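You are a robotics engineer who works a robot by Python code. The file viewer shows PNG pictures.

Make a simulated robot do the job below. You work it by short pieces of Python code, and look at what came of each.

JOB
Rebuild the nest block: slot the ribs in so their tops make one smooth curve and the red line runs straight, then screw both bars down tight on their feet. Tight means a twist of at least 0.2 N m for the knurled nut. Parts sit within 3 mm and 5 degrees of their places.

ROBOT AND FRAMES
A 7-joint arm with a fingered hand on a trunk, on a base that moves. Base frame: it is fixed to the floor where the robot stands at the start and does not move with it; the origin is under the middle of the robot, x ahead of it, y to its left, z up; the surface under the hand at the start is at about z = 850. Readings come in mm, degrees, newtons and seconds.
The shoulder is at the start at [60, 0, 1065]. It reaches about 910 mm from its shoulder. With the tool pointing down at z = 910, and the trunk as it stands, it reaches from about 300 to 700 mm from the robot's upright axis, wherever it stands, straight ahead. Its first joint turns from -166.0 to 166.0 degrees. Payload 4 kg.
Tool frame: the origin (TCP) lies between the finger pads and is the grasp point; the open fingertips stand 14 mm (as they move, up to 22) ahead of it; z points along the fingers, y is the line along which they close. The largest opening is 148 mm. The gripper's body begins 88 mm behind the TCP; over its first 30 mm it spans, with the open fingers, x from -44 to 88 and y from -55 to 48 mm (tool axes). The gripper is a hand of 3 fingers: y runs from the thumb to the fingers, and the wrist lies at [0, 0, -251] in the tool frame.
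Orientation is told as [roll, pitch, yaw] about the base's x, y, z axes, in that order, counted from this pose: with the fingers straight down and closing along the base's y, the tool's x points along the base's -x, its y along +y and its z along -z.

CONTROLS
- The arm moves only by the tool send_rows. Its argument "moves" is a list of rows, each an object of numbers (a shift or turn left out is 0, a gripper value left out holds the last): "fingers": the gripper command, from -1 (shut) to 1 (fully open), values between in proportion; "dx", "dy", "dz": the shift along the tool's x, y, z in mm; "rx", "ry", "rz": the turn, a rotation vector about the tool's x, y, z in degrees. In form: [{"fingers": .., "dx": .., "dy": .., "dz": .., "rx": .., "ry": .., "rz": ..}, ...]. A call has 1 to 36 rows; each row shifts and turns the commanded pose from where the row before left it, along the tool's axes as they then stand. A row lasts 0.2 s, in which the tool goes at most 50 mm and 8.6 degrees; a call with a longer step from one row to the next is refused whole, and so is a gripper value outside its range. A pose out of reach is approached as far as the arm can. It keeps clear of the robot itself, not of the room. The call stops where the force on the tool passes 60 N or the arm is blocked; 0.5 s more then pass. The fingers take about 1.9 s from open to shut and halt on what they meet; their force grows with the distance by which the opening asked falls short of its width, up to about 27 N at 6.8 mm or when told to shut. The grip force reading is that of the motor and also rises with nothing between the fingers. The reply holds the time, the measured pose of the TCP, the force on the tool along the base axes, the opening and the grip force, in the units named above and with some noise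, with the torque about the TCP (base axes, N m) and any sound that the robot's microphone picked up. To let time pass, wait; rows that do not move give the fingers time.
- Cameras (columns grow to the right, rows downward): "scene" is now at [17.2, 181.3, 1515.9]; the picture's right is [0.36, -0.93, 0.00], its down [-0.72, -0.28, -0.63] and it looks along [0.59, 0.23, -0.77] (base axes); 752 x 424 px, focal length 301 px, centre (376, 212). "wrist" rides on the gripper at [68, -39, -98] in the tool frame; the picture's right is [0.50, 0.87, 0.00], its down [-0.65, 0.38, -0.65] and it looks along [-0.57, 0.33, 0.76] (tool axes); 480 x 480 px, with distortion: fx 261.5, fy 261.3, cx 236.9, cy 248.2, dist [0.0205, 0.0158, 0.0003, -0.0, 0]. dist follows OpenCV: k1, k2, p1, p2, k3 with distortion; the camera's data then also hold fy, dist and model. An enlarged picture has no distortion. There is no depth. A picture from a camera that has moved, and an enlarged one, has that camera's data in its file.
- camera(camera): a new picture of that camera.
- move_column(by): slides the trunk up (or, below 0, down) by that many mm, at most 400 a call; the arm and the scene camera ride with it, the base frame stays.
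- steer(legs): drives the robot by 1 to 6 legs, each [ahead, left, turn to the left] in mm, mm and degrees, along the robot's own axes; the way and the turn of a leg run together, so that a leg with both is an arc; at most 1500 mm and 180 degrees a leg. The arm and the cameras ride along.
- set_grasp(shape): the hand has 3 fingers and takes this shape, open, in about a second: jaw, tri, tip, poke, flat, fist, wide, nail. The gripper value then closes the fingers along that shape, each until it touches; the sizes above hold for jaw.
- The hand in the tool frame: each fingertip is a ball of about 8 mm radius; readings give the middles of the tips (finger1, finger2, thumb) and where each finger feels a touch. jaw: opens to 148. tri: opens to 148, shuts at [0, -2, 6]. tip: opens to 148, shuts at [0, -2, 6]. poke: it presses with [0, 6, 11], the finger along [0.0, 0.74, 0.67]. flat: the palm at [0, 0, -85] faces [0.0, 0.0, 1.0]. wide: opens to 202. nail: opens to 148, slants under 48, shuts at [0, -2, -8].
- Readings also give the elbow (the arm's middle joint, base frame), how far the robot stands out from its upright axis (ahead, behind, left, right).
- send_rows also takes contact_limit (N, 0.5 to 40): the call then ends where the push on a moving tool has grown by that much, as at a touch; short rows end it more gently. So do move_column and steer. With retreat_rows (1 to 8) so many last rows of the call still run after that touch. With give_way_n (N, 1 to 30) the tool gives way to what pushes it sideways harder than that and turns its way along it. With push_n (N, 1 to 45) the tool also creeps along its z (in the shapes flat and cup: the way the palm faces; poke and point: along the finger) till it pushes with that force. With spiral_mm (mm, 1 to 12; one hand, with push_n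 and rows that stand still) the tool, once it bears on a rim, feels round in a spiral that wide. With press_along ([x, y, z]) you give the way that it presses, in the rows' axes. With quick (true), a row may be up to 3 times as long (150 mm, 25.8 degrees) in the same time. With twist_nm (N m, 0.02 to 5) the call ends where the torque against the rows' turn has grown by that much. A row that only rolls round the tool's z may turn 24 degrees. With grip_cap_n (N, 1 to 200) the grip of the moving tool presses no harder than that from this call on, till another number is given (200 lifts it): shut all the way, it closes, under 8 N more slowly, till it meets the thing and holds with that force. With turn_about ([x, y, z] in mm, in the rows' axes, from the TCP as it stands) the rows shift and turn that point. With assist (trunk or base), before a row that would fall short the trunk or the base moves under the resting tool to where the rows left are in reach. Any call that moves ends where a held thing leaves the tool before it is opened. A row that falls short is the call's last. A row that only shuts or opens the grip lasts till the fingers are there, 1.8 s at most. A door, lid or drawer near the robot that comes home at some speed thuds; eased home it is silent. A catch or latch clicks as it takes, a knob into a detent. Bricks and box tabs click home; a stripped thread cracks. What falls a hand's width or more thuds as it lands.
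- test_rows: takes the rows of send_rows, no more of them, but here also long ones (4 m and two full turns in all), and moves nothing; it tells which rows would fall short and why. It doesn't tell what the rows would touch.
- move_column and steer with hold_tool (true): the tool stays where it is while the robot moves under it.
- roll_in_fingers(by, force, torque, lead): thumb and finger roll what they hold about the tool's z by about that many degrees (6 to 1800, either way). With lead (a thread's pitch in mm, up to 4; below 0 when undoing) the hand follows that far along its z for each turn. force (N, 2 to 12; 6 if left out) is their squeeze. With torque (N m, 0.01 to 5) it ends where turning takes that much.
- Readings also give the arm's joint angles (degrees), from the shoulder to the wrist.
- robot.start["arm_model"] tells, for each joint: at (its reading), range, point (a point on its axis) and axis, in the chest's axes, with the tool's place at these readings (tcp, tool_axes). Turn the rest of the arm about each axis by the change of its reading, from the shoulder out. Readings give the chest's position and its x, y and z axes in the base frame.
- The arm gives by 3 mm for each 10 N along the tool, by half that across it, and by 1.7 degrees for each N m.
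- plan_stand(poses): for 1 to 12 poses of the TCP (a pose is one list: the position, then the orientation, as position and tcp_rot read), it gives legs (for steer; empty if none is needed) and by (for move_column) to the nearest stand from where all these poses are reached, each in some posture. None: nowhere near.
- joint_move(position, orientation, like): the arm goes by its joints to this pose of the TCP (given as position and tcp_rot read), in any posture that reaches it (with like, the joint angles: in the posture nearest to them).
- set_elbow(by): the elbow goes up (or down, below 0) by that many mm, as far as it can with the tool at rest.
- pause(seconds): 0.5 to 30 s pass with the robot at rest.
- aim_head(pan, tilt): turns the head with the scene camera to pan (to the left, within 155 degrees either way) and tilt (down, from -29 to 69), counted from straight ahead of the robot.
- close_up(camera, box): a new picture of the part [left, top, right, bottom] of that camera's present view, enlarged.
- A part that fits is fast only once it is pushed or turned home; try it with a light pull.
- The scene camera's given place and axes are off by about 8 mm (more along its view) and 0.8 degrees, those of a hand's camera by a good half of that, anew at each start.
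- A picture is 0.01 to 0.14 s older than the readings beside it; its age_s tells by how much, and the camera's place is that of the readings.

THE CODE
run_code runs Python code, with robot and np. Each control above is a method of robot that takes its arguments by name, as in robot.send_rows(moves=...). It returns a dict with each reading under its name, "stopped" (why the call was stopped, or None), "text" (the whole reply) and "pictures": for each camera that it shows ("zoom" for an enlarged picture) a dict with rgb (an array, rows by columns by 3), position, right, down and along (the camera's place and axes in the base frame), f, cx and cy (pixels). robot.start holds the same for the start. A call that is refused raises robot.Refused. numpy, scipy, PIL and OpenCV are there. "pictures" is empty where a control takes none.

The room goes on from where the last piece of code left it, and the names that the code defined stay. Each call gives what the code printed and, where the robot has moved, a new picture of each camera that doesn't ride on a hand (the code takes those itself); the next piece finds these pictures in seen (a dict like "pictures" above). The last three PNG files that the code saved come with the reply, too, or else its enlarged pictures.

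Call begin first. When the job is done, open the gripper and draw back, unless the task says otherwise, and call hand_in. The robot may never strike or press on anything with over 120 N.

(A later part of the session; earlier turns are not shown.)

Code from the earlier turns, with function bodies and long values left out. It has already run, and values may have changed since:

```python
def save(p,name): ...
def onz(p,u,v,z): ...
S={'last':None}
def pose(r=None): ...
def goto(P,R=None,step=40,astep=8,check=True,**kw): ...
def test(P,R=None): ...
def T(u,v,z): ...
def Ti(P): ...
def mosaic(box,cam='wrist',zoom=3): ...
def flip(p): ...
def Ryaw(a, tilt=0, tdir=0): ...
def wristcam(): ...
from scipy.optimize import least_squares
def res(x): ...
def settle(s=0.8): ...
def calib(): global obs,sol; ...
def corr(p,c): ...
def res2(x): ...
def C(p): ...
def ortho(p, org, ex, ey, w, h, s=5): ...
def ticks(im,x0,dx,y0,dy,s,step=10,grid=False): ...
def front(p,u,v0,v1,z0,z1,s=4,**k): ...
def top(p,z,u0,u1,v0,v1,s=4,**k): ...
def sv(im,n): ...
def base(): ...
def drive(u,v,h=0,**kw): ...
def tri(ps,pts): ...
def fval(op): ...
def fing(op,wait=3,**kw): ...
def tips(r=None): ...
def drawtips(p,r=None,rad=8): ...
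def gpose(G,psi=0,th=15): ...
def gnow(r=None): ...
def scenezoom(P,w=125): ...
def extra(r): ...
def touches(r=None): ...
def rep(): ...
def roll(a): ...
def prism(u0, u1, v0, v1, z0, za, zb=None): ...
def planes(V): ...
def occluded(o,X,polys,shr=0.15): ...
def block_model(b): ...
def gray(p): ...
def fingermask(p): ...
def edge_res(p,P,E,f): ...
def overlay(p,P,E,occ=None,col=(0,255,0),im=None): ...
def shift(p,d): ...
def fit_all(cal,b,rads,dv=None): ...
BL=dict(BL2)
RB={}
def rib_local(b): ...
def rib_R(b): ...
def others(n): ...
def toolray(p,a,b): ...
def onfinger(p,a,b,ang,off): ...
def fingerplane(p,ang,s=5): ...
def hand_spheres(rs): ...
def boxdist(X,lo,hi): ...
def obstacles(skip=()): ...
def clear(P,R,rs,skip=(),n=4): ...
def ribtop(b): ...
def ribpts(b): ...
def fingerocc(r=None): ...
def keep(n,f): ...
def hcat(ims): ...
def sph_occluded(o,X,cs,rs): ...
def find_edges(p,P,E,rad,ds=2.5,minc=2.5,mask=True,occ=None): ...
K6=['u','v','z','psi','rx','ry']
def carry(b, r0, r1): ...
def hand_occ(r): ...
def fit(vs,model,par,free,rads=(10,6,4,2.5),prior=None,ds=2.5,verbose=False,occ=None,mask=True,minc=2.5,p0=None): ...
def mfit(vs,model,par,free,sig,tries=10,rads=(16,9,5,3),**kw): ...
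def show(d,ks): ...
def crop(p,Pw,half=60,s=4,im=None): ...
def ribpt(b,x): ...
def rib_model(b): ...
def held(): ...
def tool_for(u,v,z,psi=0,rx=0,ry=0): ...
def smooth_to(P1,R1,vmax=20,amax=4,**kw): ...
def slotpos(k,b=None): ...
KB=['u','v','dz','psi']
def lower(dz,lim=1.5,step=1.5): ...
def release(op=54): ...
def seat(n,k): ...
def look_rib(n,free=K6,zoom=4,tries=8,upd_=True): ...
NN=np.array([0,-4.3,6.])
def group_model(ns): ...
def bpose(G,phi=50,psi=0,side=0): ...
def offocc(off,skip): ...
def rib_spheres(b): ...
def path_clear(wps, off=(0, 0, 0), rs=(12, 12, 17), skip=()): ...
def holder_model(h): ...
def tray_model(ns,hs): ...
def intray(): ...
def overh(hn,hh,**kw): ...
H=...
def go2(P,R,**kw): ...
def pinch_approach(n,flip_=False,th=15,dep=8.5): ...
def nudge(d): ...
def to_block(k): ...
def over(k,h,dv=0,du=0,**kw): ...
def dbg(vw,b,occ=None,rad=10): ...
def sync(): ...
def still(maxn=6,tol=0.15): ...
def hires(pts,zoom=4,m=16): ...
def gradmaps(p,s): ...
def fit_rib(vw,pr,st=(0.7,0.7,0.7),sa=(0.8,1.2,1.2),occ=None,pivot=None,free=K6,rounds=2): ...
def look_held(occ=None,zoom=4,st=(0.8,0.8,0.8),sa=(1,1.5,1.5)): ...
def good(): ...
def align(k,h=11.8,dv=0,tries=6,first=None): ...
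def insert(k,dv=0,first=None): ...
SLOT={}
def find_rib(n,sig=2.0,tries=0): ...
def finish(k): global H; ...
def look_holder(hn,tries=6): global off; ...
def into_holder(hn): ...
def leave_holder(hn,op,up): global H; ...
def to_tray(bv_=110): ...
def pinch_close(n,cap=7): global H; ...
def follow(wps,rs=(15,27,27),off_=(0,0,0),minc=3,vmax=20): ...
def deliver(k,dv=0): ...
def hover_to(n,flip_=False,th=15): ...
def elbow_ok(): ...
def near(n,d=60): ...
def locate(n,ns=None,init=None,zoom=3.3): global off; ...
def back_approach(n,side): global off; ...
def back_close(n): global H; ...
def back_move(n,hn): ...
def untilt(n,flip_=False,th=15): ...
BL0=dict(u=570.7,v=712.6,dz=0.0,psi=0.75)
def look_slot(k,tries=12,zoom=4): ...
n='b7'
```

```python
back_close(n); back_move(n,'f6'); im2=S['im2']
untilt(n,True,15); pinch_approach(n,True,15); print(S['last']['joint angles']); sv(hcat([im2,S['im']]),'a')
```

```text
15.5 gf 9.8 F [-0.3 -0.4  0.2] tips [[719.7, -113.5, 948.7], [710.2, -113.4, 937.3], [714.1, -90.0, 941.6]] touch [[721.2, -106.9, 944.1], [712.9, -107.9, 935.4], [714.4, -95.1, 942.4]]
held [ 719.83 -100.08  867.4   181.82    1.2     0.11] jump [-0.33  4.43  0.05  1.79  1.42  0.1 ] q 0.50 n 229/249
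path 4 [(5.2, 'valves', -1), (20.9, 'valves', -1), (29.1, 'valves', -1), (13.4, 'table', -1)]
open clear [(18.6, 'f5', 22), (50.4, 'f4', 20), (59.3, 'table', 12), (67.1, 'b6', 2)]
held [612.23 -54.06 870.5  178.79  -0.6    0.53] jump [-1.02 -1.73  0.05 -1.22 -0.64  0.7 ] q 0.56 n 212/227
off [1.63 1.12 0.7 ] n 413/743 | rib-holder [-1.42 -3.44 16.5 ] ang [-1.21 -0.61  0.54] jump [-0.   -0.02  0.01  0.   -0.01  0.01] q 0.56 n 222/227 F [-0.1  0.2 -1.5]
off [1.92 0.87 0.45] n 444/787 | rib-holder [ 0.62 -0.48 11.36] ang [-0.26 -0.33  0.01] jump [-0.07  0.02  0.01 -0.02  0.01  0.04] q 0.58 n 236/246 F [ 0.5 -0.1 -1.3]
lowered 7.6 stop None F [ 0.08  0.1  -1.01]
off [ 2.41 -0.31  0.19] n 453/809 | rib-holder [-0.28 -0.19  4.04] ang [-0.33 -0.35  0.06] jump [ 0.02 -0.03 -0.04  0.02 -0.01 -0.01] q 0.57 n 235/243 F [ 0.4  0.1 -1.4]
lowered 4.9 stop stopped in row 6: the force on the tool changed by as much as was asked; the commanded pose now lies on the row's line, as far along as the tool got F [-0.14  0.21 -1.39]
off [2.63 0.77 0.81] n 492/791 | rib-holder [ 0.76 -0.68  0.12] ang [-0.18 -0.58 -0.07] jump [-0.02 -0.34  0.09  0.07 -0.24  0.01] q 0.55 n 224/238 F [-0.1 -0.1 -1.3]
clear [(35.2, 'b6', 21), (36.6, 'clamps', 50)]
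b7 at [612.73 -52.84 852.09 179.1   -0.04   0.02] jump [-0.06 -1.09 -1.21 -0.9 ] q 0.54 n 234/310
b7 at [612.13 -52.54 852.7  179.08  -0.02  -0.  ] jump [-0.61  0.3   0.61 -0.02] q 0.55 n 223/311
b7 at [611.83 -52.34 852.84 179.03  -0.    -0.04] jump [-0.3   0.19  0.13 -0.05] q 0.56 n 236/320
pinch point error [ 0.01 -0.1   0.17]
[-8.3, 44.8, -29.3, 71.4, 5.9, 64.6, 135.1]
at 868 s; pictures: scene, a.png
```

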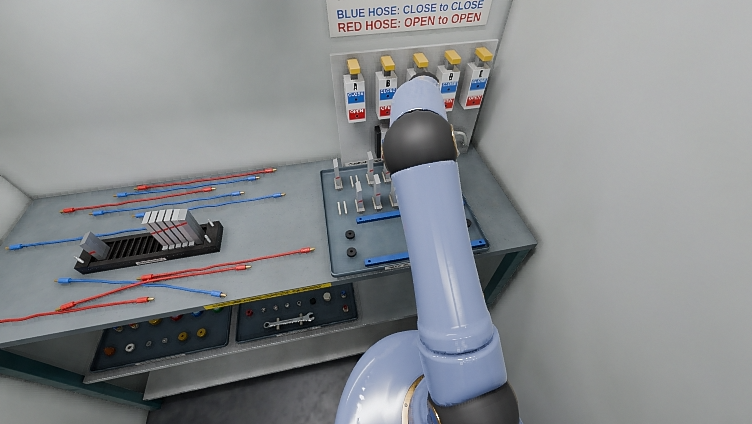

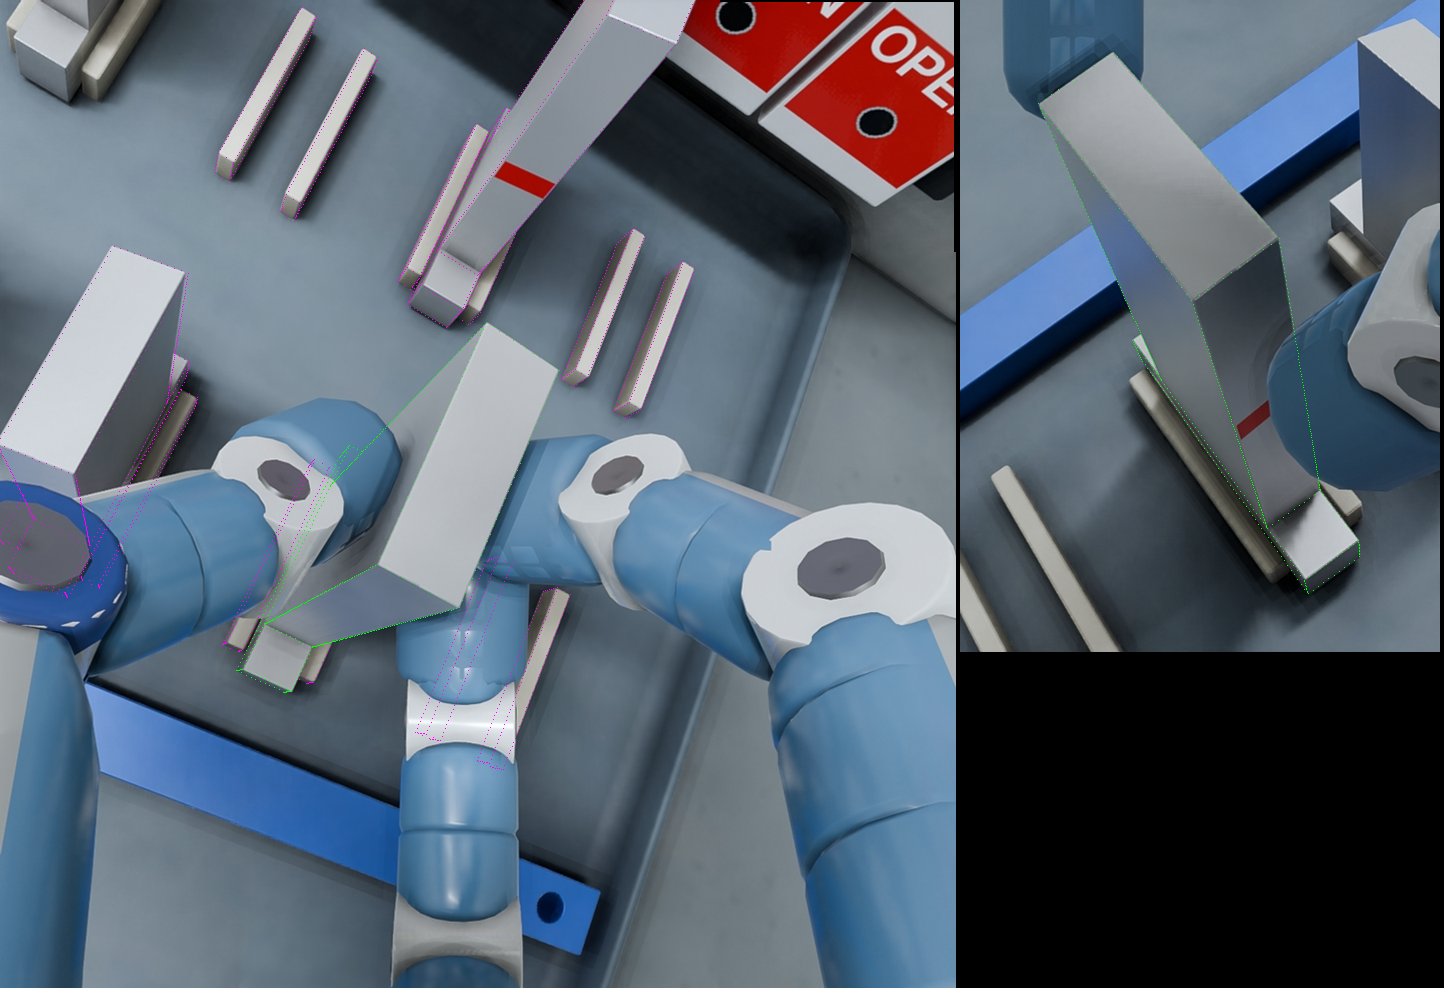

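```python
pinch_close(n); deliver(9)
```

```text
34.3 gf 7.0 F [-0.   0.1  0. ] tips [[614.6, -78.2, 961.7], [590.1, -52.5, 950.8], [636.5, -52.0, 950.0]] touch [None, [595.4, -52.6, 950.9], [630.9, -52.8, 950.4]]
held [614.79 -52.27 865.23 178.6    1.08  -1.04] jump [ 1.01  0.03  0.58 -0.46  1.03 -1.12] q 0.52 n 201/278
path [(9.2, 'table', -1), (31.0, 'clamps', 50), (49.0, 'table', -1)]
base (array([  4.28, 690.31]), -0.7000000000000011)
held [479.74 692.56 906.3    0.31   0.2   -1.2 ] jump [ 2.36  0.26 -0.22  0.36  0.06 -1.35] q 0.58 n 238/278
path [(37.6, 'f1', -1), (12.8, 'f1', -1)]
STOPPED stopped in row 7: the held thing left the tool; the commanded pose is now the measured one
Traceback (most recent call last):
  File "code67", line 10, in deliver
    follow([(490,s_[1]+10,s_[2]+38,BL['psi']),(s_[0],s_[1]+10,s_[2]+38,BL['psi'])],minc=2)
    ~~~~~~^^^^^^^^^^^^^^^^^^^^^^^^^^^^^^^^^^^^^^^^^^^^^^^^^^^^^^^^^^^^^^^^^^^^^^^^^^^^^^^^
  File "code66", line 15, in follow
    for w in wps: go2(*tool_for(*w),vmax=vmax)
                  ~~~^^^^^^^^^^^^^^^^^^^^^^^^^
  File "code53", line 5, in go2
    return smooth_to(P,R,**kw)
  File "code34", line 20, in smooth_to
    if r['stopped']: print('STOPPED',r['stopped']); raise RuntimeError('stopped')
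                                                    ^^^^^^^^^^^^^^^^^^^^^^^^^^^^^
RuntimeError: stopped
at 903 s; pictures: scene, 1936_zoom.png, 1937_zoom.png, 1938_zoom.png
```

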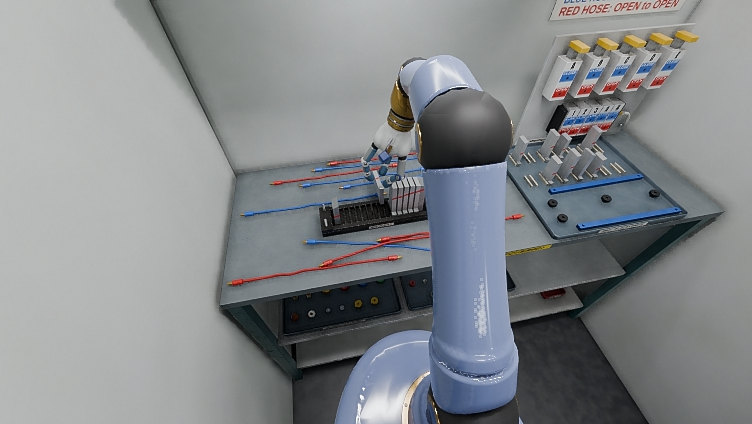

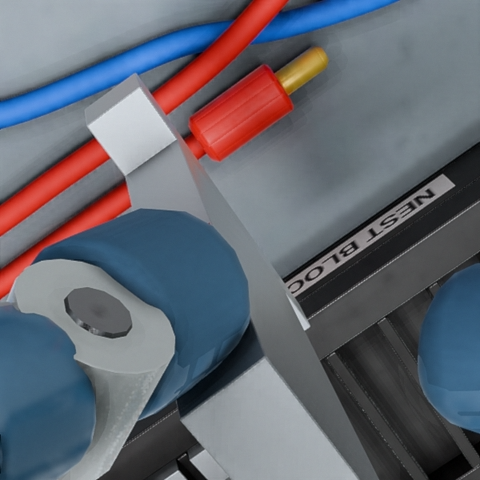

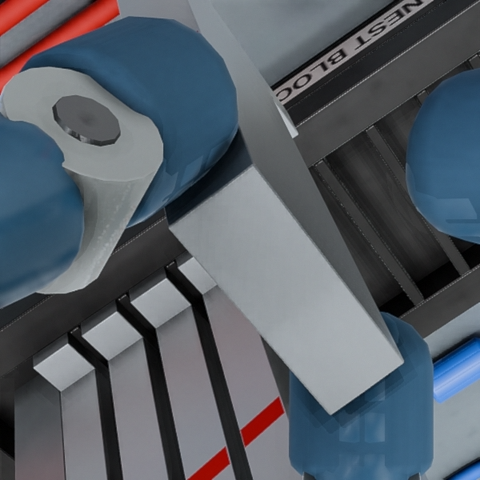

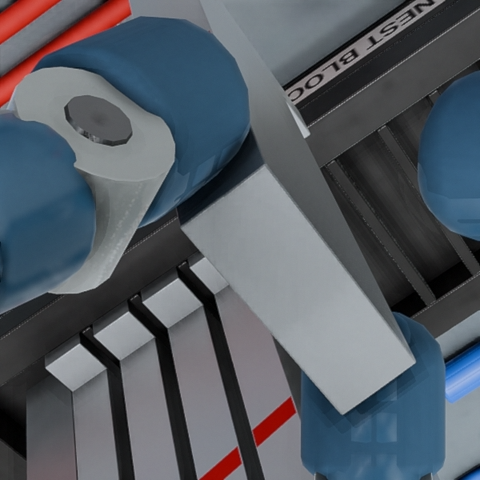

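```python
assert not H and SLOT.get('b7')==9
to_tray(120); n='f6'; hover_to(n); pinch_approach(n,False,15); pinch_close(n); deliver(8)
```

```text
Traceback (most recent call last):
  File "code75", line 2, in <module>
    assert not H and SLOT.get('b7')==9
           ^^^^^^^^^^^^^^^^^^^^^^^^^^^
AssertionError
at 903 s; pictures: none, as the robot has not moved
```

```python
print(S['last']['text'])
still(); rep()
save(flip(mosaic([130,100,340,340],zoom=3)),'a.png'); save(scenezoom(T(570,700,930),w=125),'b.png')
```

```text
t: 902.6
position: [369.4, 829.6, 1012.4]
tcp_rot: [8.2, 13.9, -43.2]
force: [-0.8, 0.0, 0.0]
torque: [-0.01, -0.05, -0.04]
opening: 28.0
gripper_force: 0.0
shape: tip
fingertips: [[18.9, 10.9, 6.1], [-19.4, 10.1, 6.2], [-0.8, -21.8, 5.8]]
joint angles: [-1.4, 30.2, -10.1, 82.5, 22.2, 71.6, -46.7]
elbow: [80.4, 734.3, 1340.4]
joints allow a turn about the tool's z of: [240.0, -180.0]
trunk travel left (down, up): [-503.0, 87.0]
robot x, y, heading: [-172.2, 668.4, 14.1]
stands out: [629.0, 311.0, 325.0, 308.0]
chest position: [-176.0, 670.3, 1068.0]
chest axes: [[0.9688, 0.2477, -0.0001], [-0.2477, 0.9688, 0.0], [0.0001, 0.0001, 1.0]]
head pan, tilt: [-10.1, 50.0]
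stopped in row 7: the held thing left the tool; the commanded pose is now the measured one
28.8 gf 0.0 F [ 0.1  0.1 -0.1] tips [[571.7, 730.1, 1012.1], [590.7, 698.1, 1002.7], [553.7, 697.6, 1003.1]] touch [None, None, None]
at 904 s; pictures: scene, a.png, b.png
```

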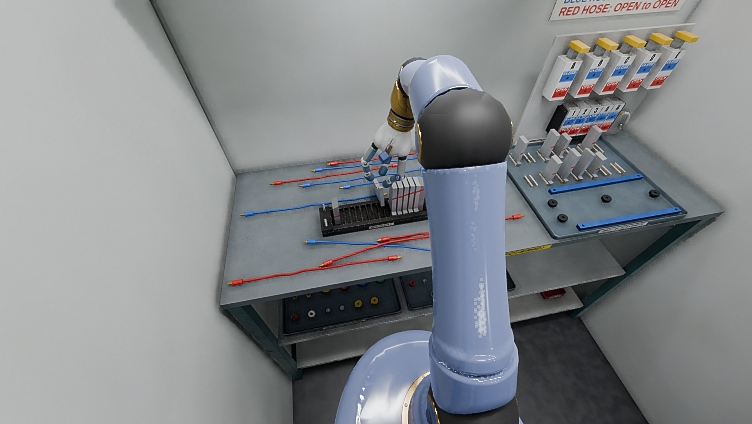

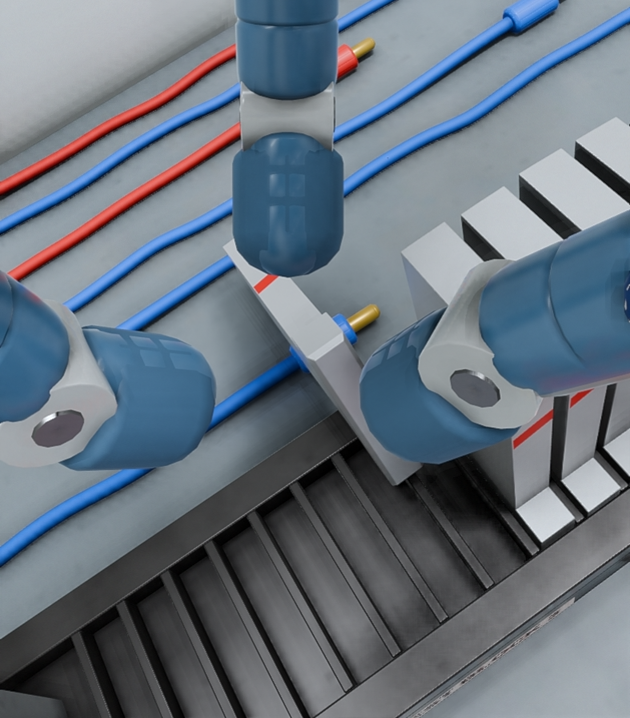

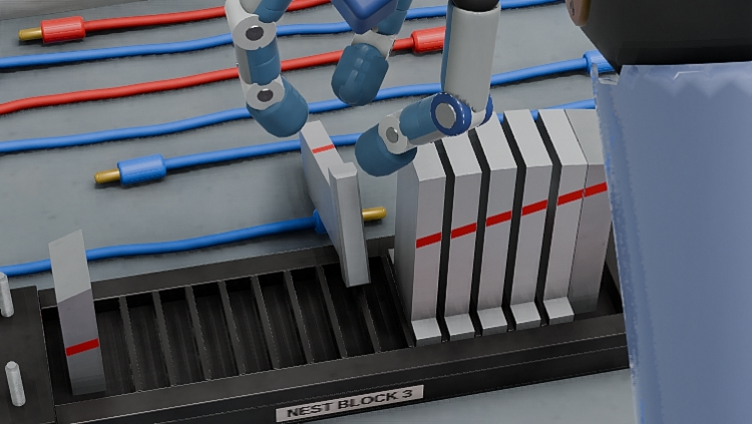

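```python
def inrib(b,r):
    P,R=pose(r); out=[]
    for t in (r.get('touch') or [None]*3):
        out.append(None if t is None else (rib_R(b).T@(Ti(P+R@np.array(t))-ribtop(b))).round(1))
    return out, [(rib_R(b).T@(x-ribtop(b))).round(1) for x in Ti(tips(r))]
print(inrib(H['b'],H['r']), H['r']['gripper_force'],H['r']['opening'],H['r']['fingertips'])
Hlost=H; H={}
P,R=pose(); smooth_to(P+[0,0,30],R,vmax=10); fing(148,3,grip_cap_n=200)
fall=[]
pts=[T(u,v,z) for u in (570,710) for v in (670,730) for z in (850,940)]
for (u,v,z,a) in [(640,740,1040,-100),(640,700,1040,-150),(600,700,1040,-30)]:
    go2(T(u,v,z),Ryaw(a),vmax=25,amax=7); still(); fall.append(hires(pts,zoom=3.5,m=5))
for i,nm in enumerate('abc'): save(flip(fall[i]),nm+'.png')
```

```text
([None, array([18.3, -0.8, -8.5]), array([-17.9,  -0.7,  -9.1])], [array([-0.9, 25.7,  3.6]), array([23.5, -1. , -8.7]), array([-23.2,  -0.1,  -9.4])]) 7.3 33.4 [[13.5, 7.9, 1.9], [-23.9, 14.4, 6.2], [0.1, -25.7, 7.2]]
at 922 s; pictures: scene, a.png, b.png, c.png
```

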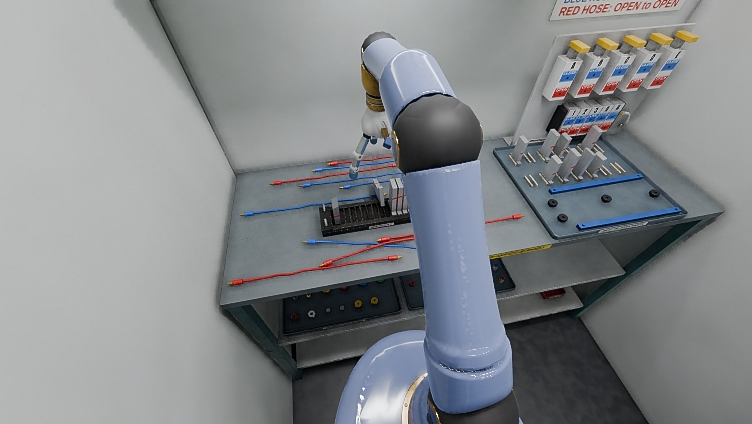

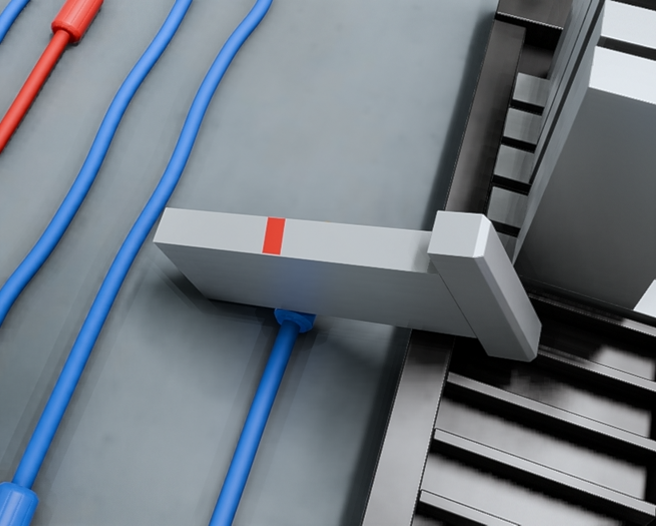

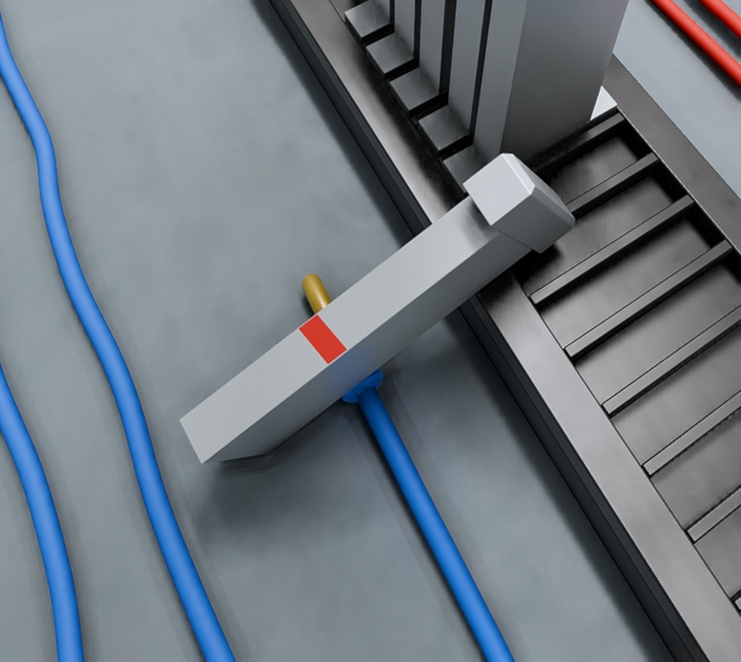

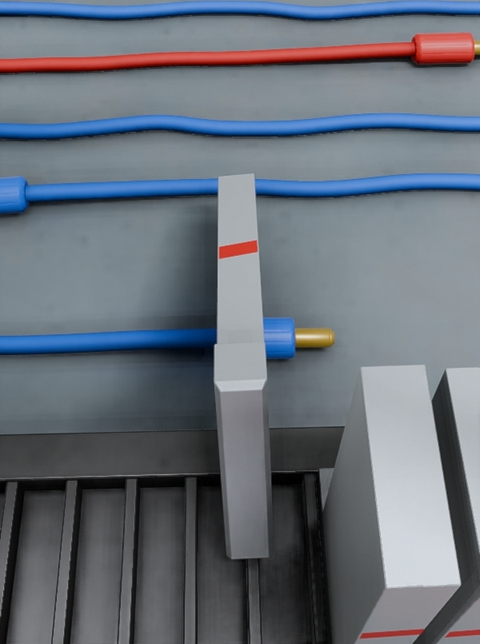

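```python
Fv=[flip(v_) for v_ in fall]
q=dict(tr=[(166,208),(180,421),(254,174)],tl=[(153,242),(204,463),(219,177)],fr=[(437,211),(464,183),(264,344)],fl=[(428,253),(494,228),(215,344)])
Wp=[]; 
for k_,v_ in q.items(): X,e=tri(Fv,v_); print(k_,X,e); Wp.append(X)
b=RB['b7']; Lp=np.array([[-18,-6,b['hr']],[-18,6,b['hl']],[-29,-6,12],[-29,6,12]])
def rr_(x): return (Lp@rib_R(dict(psi=x[3],rx=x[4],ry=x[5])).T+x[:3]-np.array(Wp)).ravel()
x=least_squares(rr_,[590,700,900,0,0,105]).x; print(x)
f=fit(fall,rib_model,{**b,**dict(zip(K6,x))},K6,rads=(10,6,4,3),ds=2,occ=others('b7')+block_model(BL)[0]); show(f,K6); keep('b7',f)
print(Ti(np.concatenate(rib_model(f)[0])).round(1))
sv(hcat([overlay(v_,*rib_model(f))[::-1,::-1] for v_ in fall]),'a')
```

```text
tr [693.69 693.   881.71] 0.947955672275338
tl [692.2  704.73 882.18] 1.0363987381125475
fr [613.45 693.19 929.84] 1.142369063676109
fl [613.2  705.17 929.69] 0.4460527815375849
[590.02 698.5  908.54  -1.29   0.01 114.27]
{'u': 590.1, 'v': 698.3, 'z': 909.36, 'psi': -2.71, 'rx': -0.24, 'ry': 114.62, 'med': 0.72, 'n': 354.0, 'N': 586.0, 'sc': 102.17}
[[608.6 693.2 921. ]
 [593.7 691.5 888.3]
 [593.4 703.5 887.8]
 [608.4 705.2 920.5]
 [693.8 693.6 881.9]
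 [678.8 691.9 849.2]
 [677.8 703.9 849.1]
 [692.8 705.6 881.8]
 [603.2 693.7 935.5]
 [579.1 690.9 882.9]
 [578.8 702.9 882.4]
 [602.9 705.7 935. ]
 [613.2 693.7 930.9]
 [589.1 691.  878.3]
 [588.8 703.  877.8]
 [612.9 705.7 930.4]]
at 922 s; pictures: a.png
```

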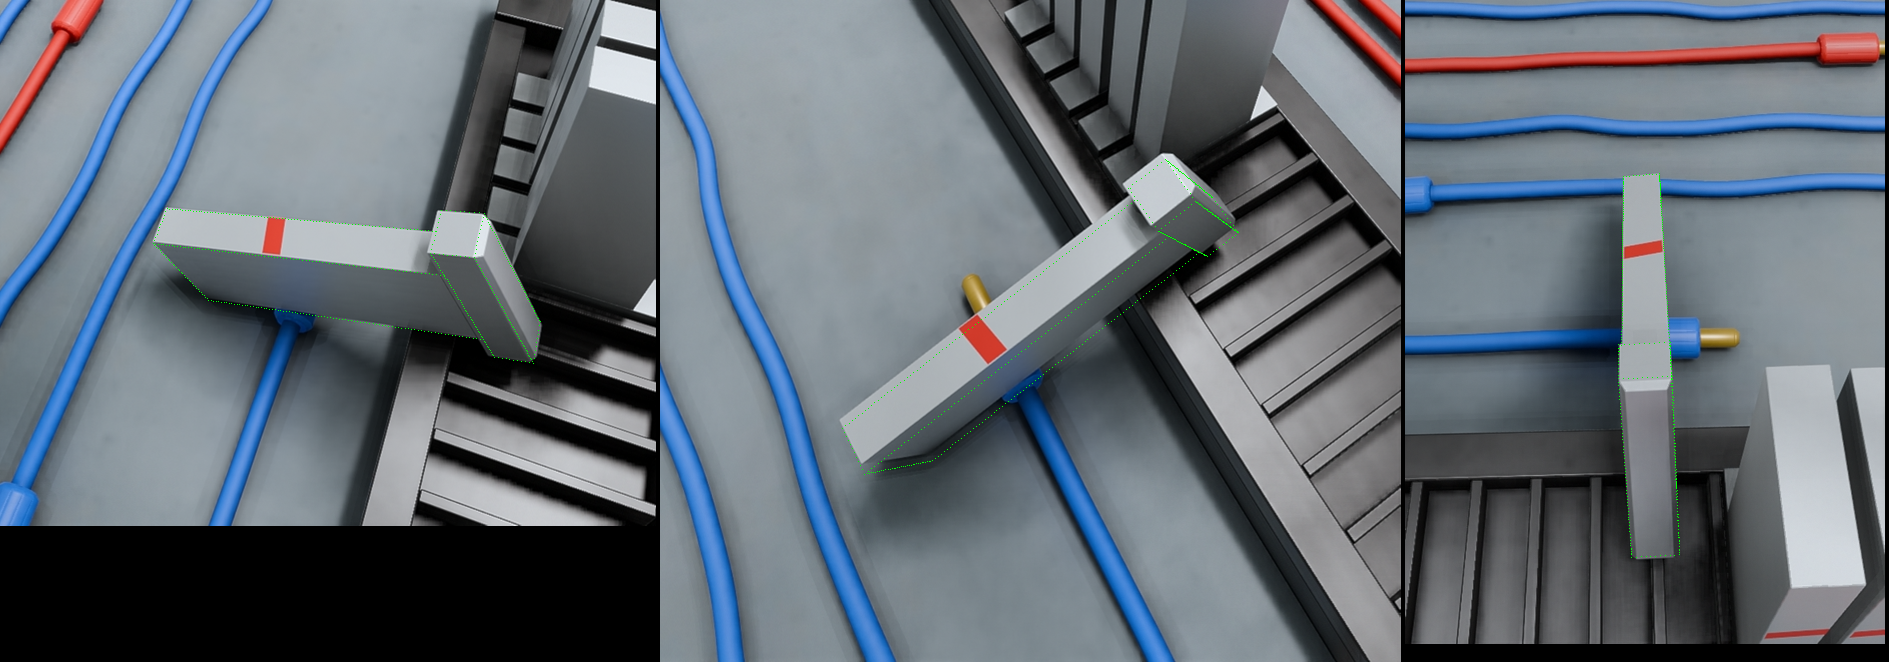

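```python
n='b7'
def ribT(b,x): return np.array([b['u'],b['v'],b['z']])+rib_R(b)@np.array(x,float)
Gf=lambda b: ribT(b,[-2,0,60])
for phi in (0,-10,-15): print(phi,Gf(RB[n]),clear(*bpose(Gf(RB[n]),phi,1.0,0),[24]*3,skip=[n]))
go2(T(560,700,1050),Ryaw(-100),vmax=30,amax=8); fing(32,1,grip_cap_n=200)
go2(T(560,700,1050),Ryaw(-179.9),vmax=30,amax=8)
r=drive(20,700); still(); print(base(),r['stopped'])
go2(*bpose(Gf(RB[n])+[0,0,130],-10,1.0,0),vmax=25); go2(*bpose(Gf(RB[n])+[0,0,50],-10,1.0,0),vmax=15); print(S['last']['joint angles'])
def fit_any(n,st=1.5,sa=0.5,occ=None,pivot=55):
    still(); pr=RB[n]; vw=hires(ribpts(pr),zoom=3.5,m=10); oc=others(n)+block_model(BL)[0] if occ is None else occ
    f=fit_rib(vw,pr,(st,st,st),(sa,sa,sa),occ=oc,pivot=pivot)
    print(n,np.array([f[k_] for k_ in K6]),'jump',np.array([f[k_]-pr[k_] for k_ in K6]),'q %.2f n %d/%d'%(f['q'],f['n'],f['N'])); S['im']=overlay(vw,*rib_model(f),occ=oc); S['vw']=vw
    return f
f=fit_any(n); sv(S['im'],'a')
```

```text
0 [645.48 698.64 886.18] [(-3.1, 'f1', 10), (-1.5, 'b5', 10), (10.4, 'f7', 10), (21.2, 'table', 2)]
-10 [645.48 698.64 886.18] [(5.4, 'f1', 10), (6.8, 'b5', 10), (15.4, 'f7', 10), (17.1, 'table', 2)]
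-15 [645.48 698.64 886.18] [(10.1, 'f1', 10), (11.4, 'b5', 10), (15.2, 'table', 2), (18.7, 'f7', 10)]
(array([ 14.99, 703.82]), -0.7000000000000011) None
[-13.2, 56.2, -31.5, 52.6, 24.0, 86.7, 76.8]
b7 [590.24 697.39 906.94  -2.41  -0.07 114.62] jump [ 0.14 -0.9  -2.42  0.3   0.17  0.  ] q 0.60 n 207/240
at 939 s; pictures: scene, a.png
```

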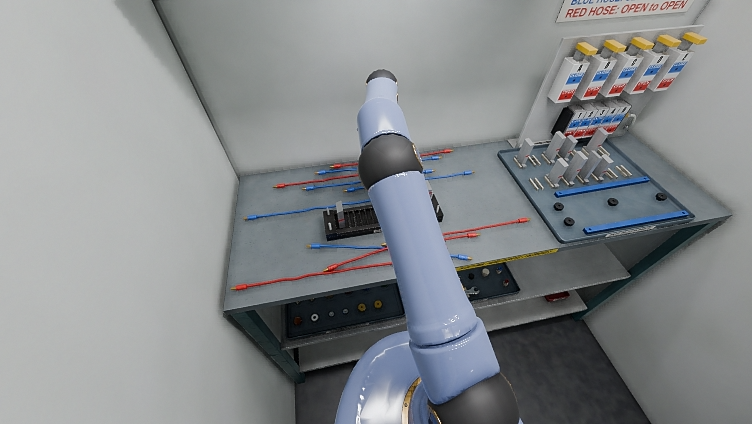

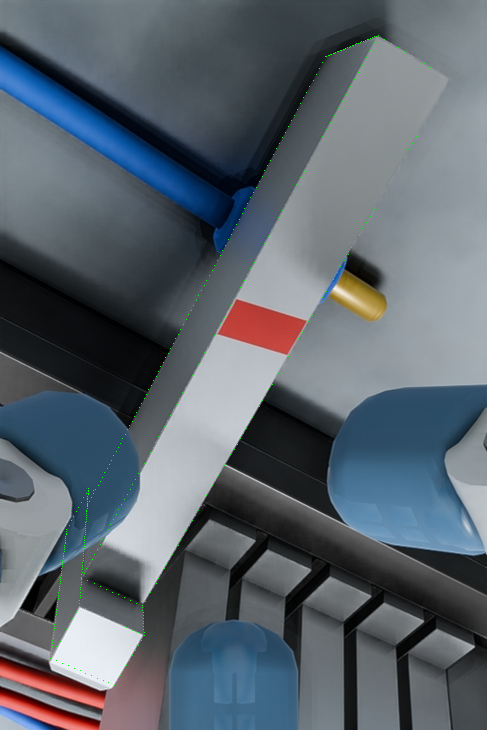

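```python
keep(n,f)
GG=lambda dz: bpose(Gf(RB[n])+[0,-0.3,dz],-12,1.0,0)
go2(*GG(38)); keep(n,fit_any(n,1.0))
for dz in (15,0):
    r=goto(*GG(dz),step=2.5,contact_limit=1.5)
    if r['stopped']: rep(); raise RuntimeError('touch')
    keep(n,fit_any(n,1.0))
for i in range(2):
    P,R=pose(); d=Ti(P+R@NN)-Gf(RB[n]); print('err',d)
    if abs(d[1]+0.3)<0.8 and np.abs(d).max()<2: break
    smooth_to(*GG(0)); keep(n,fit_any(n,1.0))
im1=S['im']; r0=S['last']
fing(24,3,grip_cap_n=10); fing(8,5,grip_cap_n=10); settle(1); rep()
H=dict(n=n,b=dict(RB[n]),r=r0)
def look_any(st=1.0,sa=(1.5,1.5,3),piv=60,occ=None):
    still(); pr=held(); vw=hires(ribpts(pr),zoom=3.5,m=14); oc=others(H['n']) if occ is None else occ
    f=fit_rib(vw,pr,(st,st,st),sa,occ=oc,pivot=piv,rounds=3)
    print('held',np.array([f[k_] for k_ in K6]),'jump',np.array([f[k_]-pr[k_] for k_ in K6]),'q %.2f n %d/%d'%(f['q'],f['n'],f['N']),'F',Ti(S['last']['mean force']).round(1),'gf',S['last']['gripper_force']); S['im']=overlay(vw,*rib_model(f),occ=oc); S['vw']=vw
    H.update(b=f,r=S['last']); held(); return f
P,R=pose(); goto(P+T(2,0,8),R,step=2); look_any(); rep()
sv(hcat([im1,S['im']]),'a')
```

```text
b7 [590.27 696.32 908.05  -2.46  -0.2  114.75] jump [ 0.04 -1.07  1.11 -0.05 -0.13  0.12] q 0.57 n 236/294
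b7 [589.95 698.24 907.65  -2.41  -0.14 114.77] jump [-0.33  1.92 -0.4   0.05  0.06  0.02] q 0.61 n 252/326
b7 [590.83 697.81 907.85  -2.49  -0.21 114.6 ] jump [ 0.88 -0.43  0.2  -0.09 -0.07 -0.17] q 0.66 n 301/372
err [-0.38 -0.52  0.04]
19.2 gf 10.2 F [-0.2 -0.7  0.6] tips [[654.3, 690.0, 887.5], [639.3, 690.5, 889.8], [646.4, 712.6, 885.7]] touch [[654.2, 695.3, 884.3], [637.9, 695.6, 886.9], [646.7, 707.5, 886.1]]
held [591.6  700.31 910.97  -5.54   0.19 111.43] jump [-1.15  1.48 -3.59 -2.96  0.32 -3.06] q 0.53 n 199/294 F [-0.3 -0.4 -1. ] gf 10.4
19.1 gf 10.4 F [-0.3 -0.4 -1. ] tips [[656.2, 687.8, 893.6], [641.1, 686.8, 897.2], [648.0, 710.7, 892.3]] touch [[654.8, 692.7, 892.5], [644.2, 691.9, 896.0], [648.1, 706.2, 892.6]]
at 954 s; pictures: scene, a.png
```

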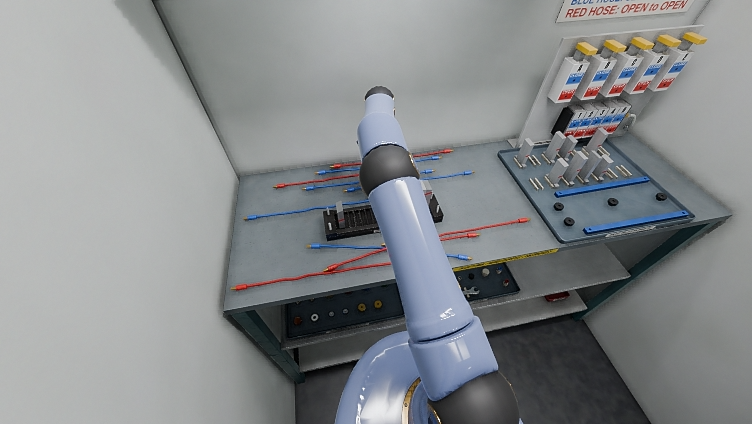

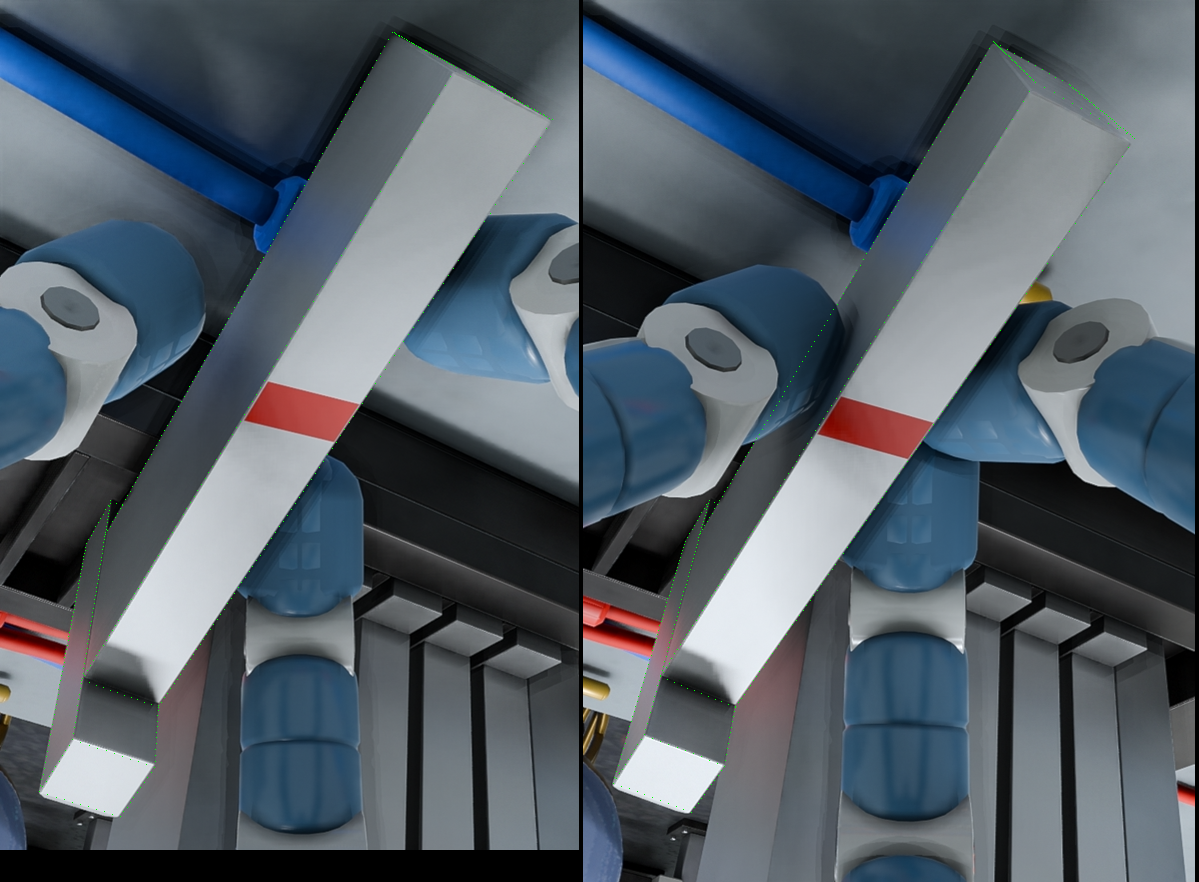

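```python
P,R=pose(); smooth_to(P+T(0,0,20),R,vmax=6); look_any(1.2,(2,2,4)); im1=S['im']
P,R=pose(); smooth_to(P+T(0,35,8),R,vmax=8); settle(2); look_any(1.2,(2,2,4)); rep()
print(Ti(np.concatenate(rib_model(held())[0])).min(0))
sv(hcat([im1,S['im']]),'a')
```

```text
held [590.6  700.74 931.48  -5.38  -0.23 110.24] jump [-0.81 -0.4  -1.01  0.09 -0.44 -1.29] q 0.52 n 215/341 F [-0.1  0.3 -1.4] gf 10.0
held [589.59 733.49 940.06  -5.4   -0.14 110.07] jump [ 0.03  0.09 -0.11  0.03  0.1  -0.07] q 0.52 n 220/341 F [ 0.3  0.1 -1.3] gf 9.8
19.1 gf 9.8 F [ 0.3  0.1 -1.3] tips [[655.0, 721.3, 923.8], [639.8, 720.3, 927.4], [646.7, 744.1, 922.5]] touch [[653.0, 725.1, 922.9], [643.0, 726.8, 925.5], [646.9, 738.4, 922.3]]
[580.42 724.79 886.7 ]
at 961 s; pictures: scene, a.png
```

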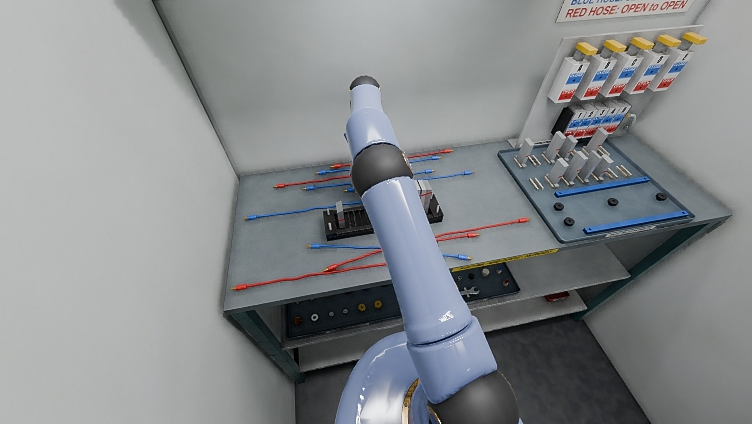

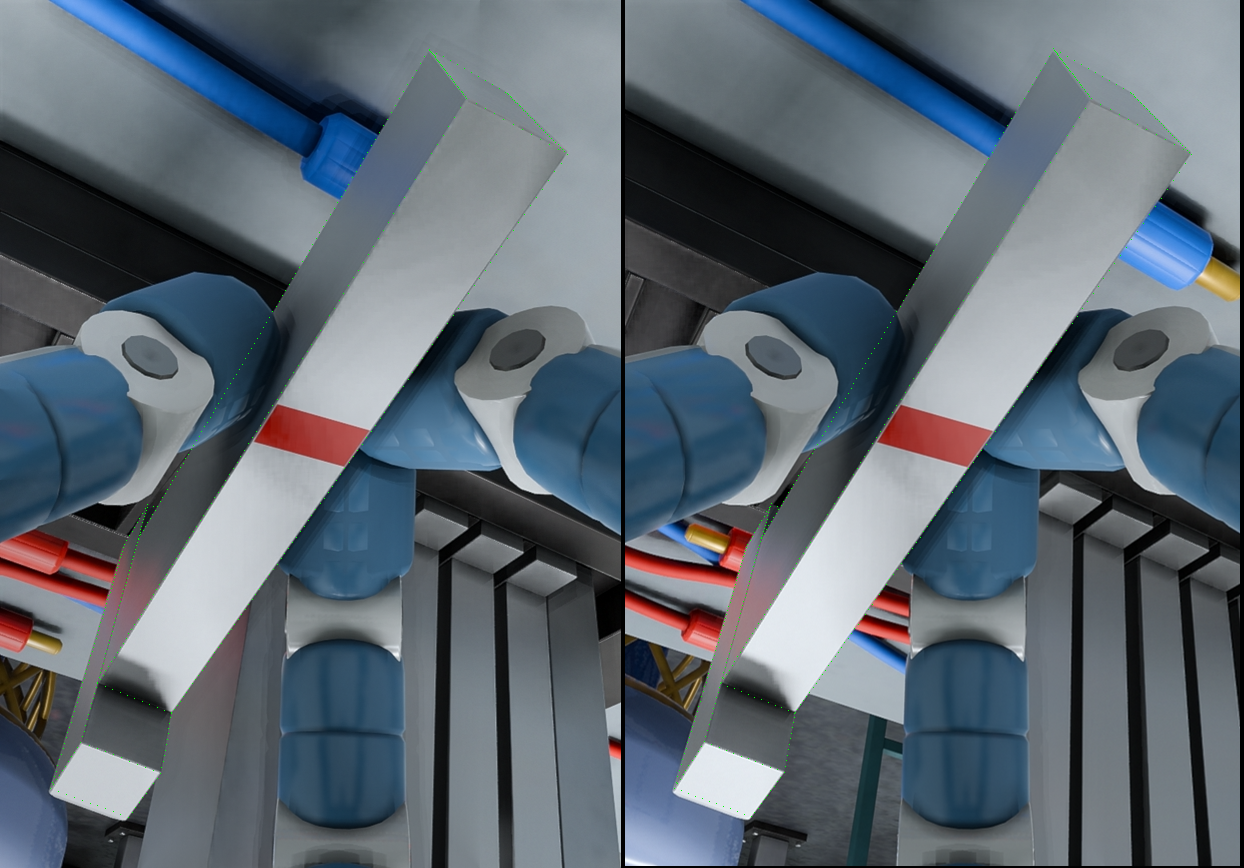

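```python
ps=seen['scene']; print('red hose end',Ti(onz(ps,528,221,855)),'blue end',Ti(onz(ps,472,173,855)),'tray',Ti(onz(ps,539,248,855)))
P,R=pose(); go2(P+T(-25,0,110),R,vmax=15)
b=held(); go2(*tool_for(540,b['v'],1040,0,0,100),vmax=15,amax=3)
r=drive(15,400); still(); print(base(),r['stopped'])
go2(*tool_for(525,420,930,0,0,96.8),vmax=15,amax=3); look_any(1.0,(1.5,1.5,2)); sv(S['im'],'a'); save(wristcam(),'b.png')
```

```text
red hose end [479.04 321.72 855.  ] blue end [695.08 400.64 855.  ] tray [390.44 338.64 855.  ]
(array([ 17.81, 398.99]), -0.6000000000000014) None
held [524.96 420.8  929.    -0.35  -0.03  95.8 ] jump [-0.08 -0.07 -1.12 -0.07  0.   -0.91] q 0.49 n 226/297 F [ 0.1 -0.1 -1.1] gf 10.2
at 974 s; pictures: scene, a.png, b.png
```

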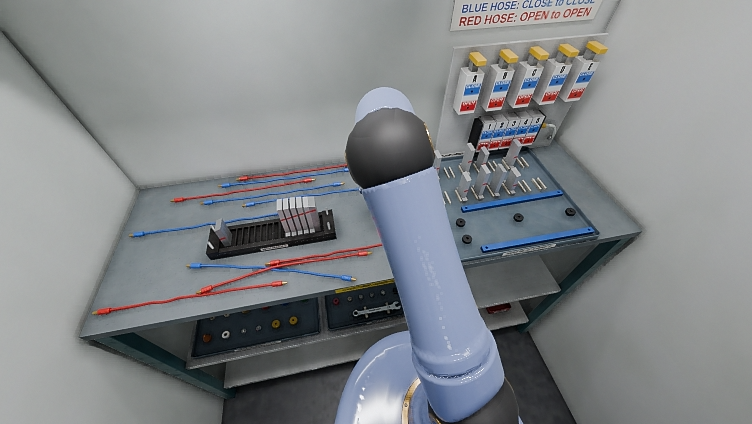

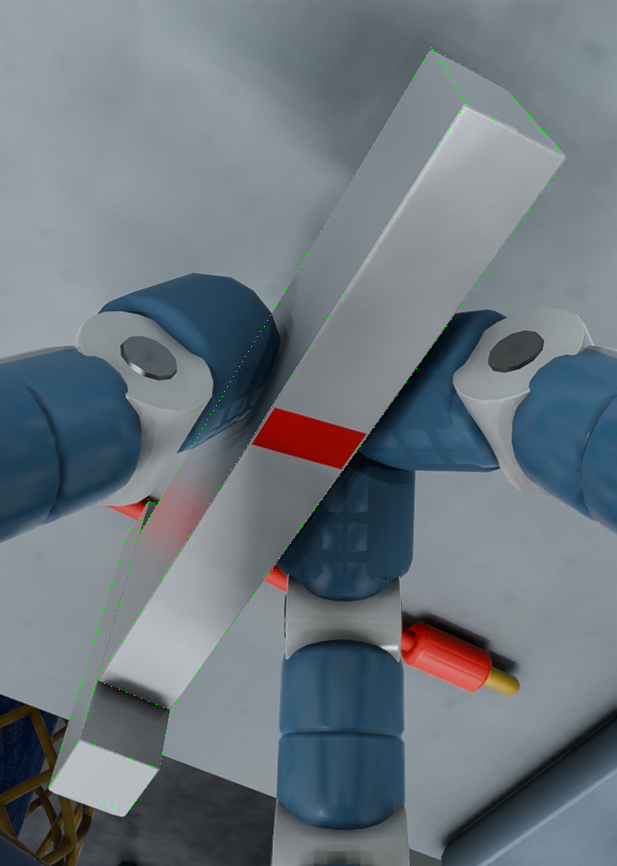

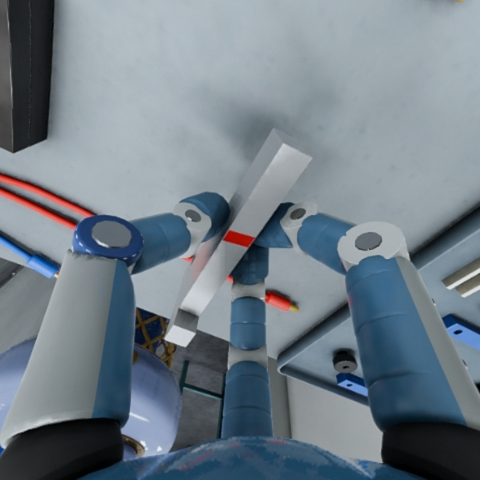

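```python
go2(*tool_for(515,420,887,0,0,96.8),vmax=10); look_any(1.0,(1,1,1.5))
lower(12,lim=3,step=1); f=look_any(1.0,(1,1,2)); print(Ti(np.concatenate(rib_model(f)[0]))[:,2].round(1))
if Ti(np.concatenate(rib_model(f)[0]))[:,2].min()<852.5 and abs(f['ry']-96.8)<2.5:
    fing(34,4); still(); rep(); H={}
    f=fit_any(n,1.0,1.0); keep(n,f); im1=S['im']
    P,R=pose(); goto(P+[0,0,45],R,step=4,contact_limit=2); f=fit_any(n,1.0,0.5); keep(n,f)
    sv(hcat([im1,S['im']]),'a')
    for phi in (-30,-35):
        Gx=ribT(RB[n],[-2,0,62]); print(phi,Gx,clear(*bpose(Gx,phi,0,0),[24]*3,skip=[n],n=2),test(*bpose(Gx,phi,0,0)).split('\n')[0])
```

```text
held [514.94 419.07 886.36   0.24  -0.18  96.84] jump [ 0.01 -0.04 -0.02 -0.06 -0.04  0.06] q 0.56 n 266/329 F [-0.3 -0.1 -1.4] gf 10.2
lowered 9.0 stop stopped in row 12: the force on the tool changed by as much as was asked; the commanded pose now lies on the row's line, as far along as the tool got F [-0.19 -0.2  -1.09]
held [515.47 418.67 877.68  -0.06  -0.28  96.69] jump [ 0.07 -0.3  -0.   -0.34 -0.18 -0.17] q 0.56 n 257/337 F [-0.2  0.2 -1.1] gf 9.7
[894.2 858.4 858.4 894.2 883.3 847.5 847.6 883.3 906.4 848.8 848.8 906.4 905.1 847.5 847.5 905.1]
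34.2 gf 0.0 F [ 0.2 -0.1 -0.1] tips [[596.5, 400.5, 871.6], [553.5, 399.2, 871.4], [576.0, 437.3, 874.9]] touch [None, None, None]
b7 [515.8  418.55 878.25  -0.15  -0.31  96.81] jump [ 0.32 -0.12  0.57 -0.09 -0.03  0.12] q 0.55 n 269/355
b7 [515.8  416.35 876.16  -0.12  -0.39  96.4 ] jump [ 0.   -2.2  -2.09  0.03 -0.09 -0.41] q 0.53 n 254/325
-30 [577.64 416.78 871.24] [(-5.3, 'table', 2), (73.9, 'blkR', 20)] every row is in reach
-35 [577.64 416.78 871.24] [(-7.0, 'table', 2), (73.1, 'blkR', 20)] every row is in reach
at 987 s; pictures: scene, a.png
```

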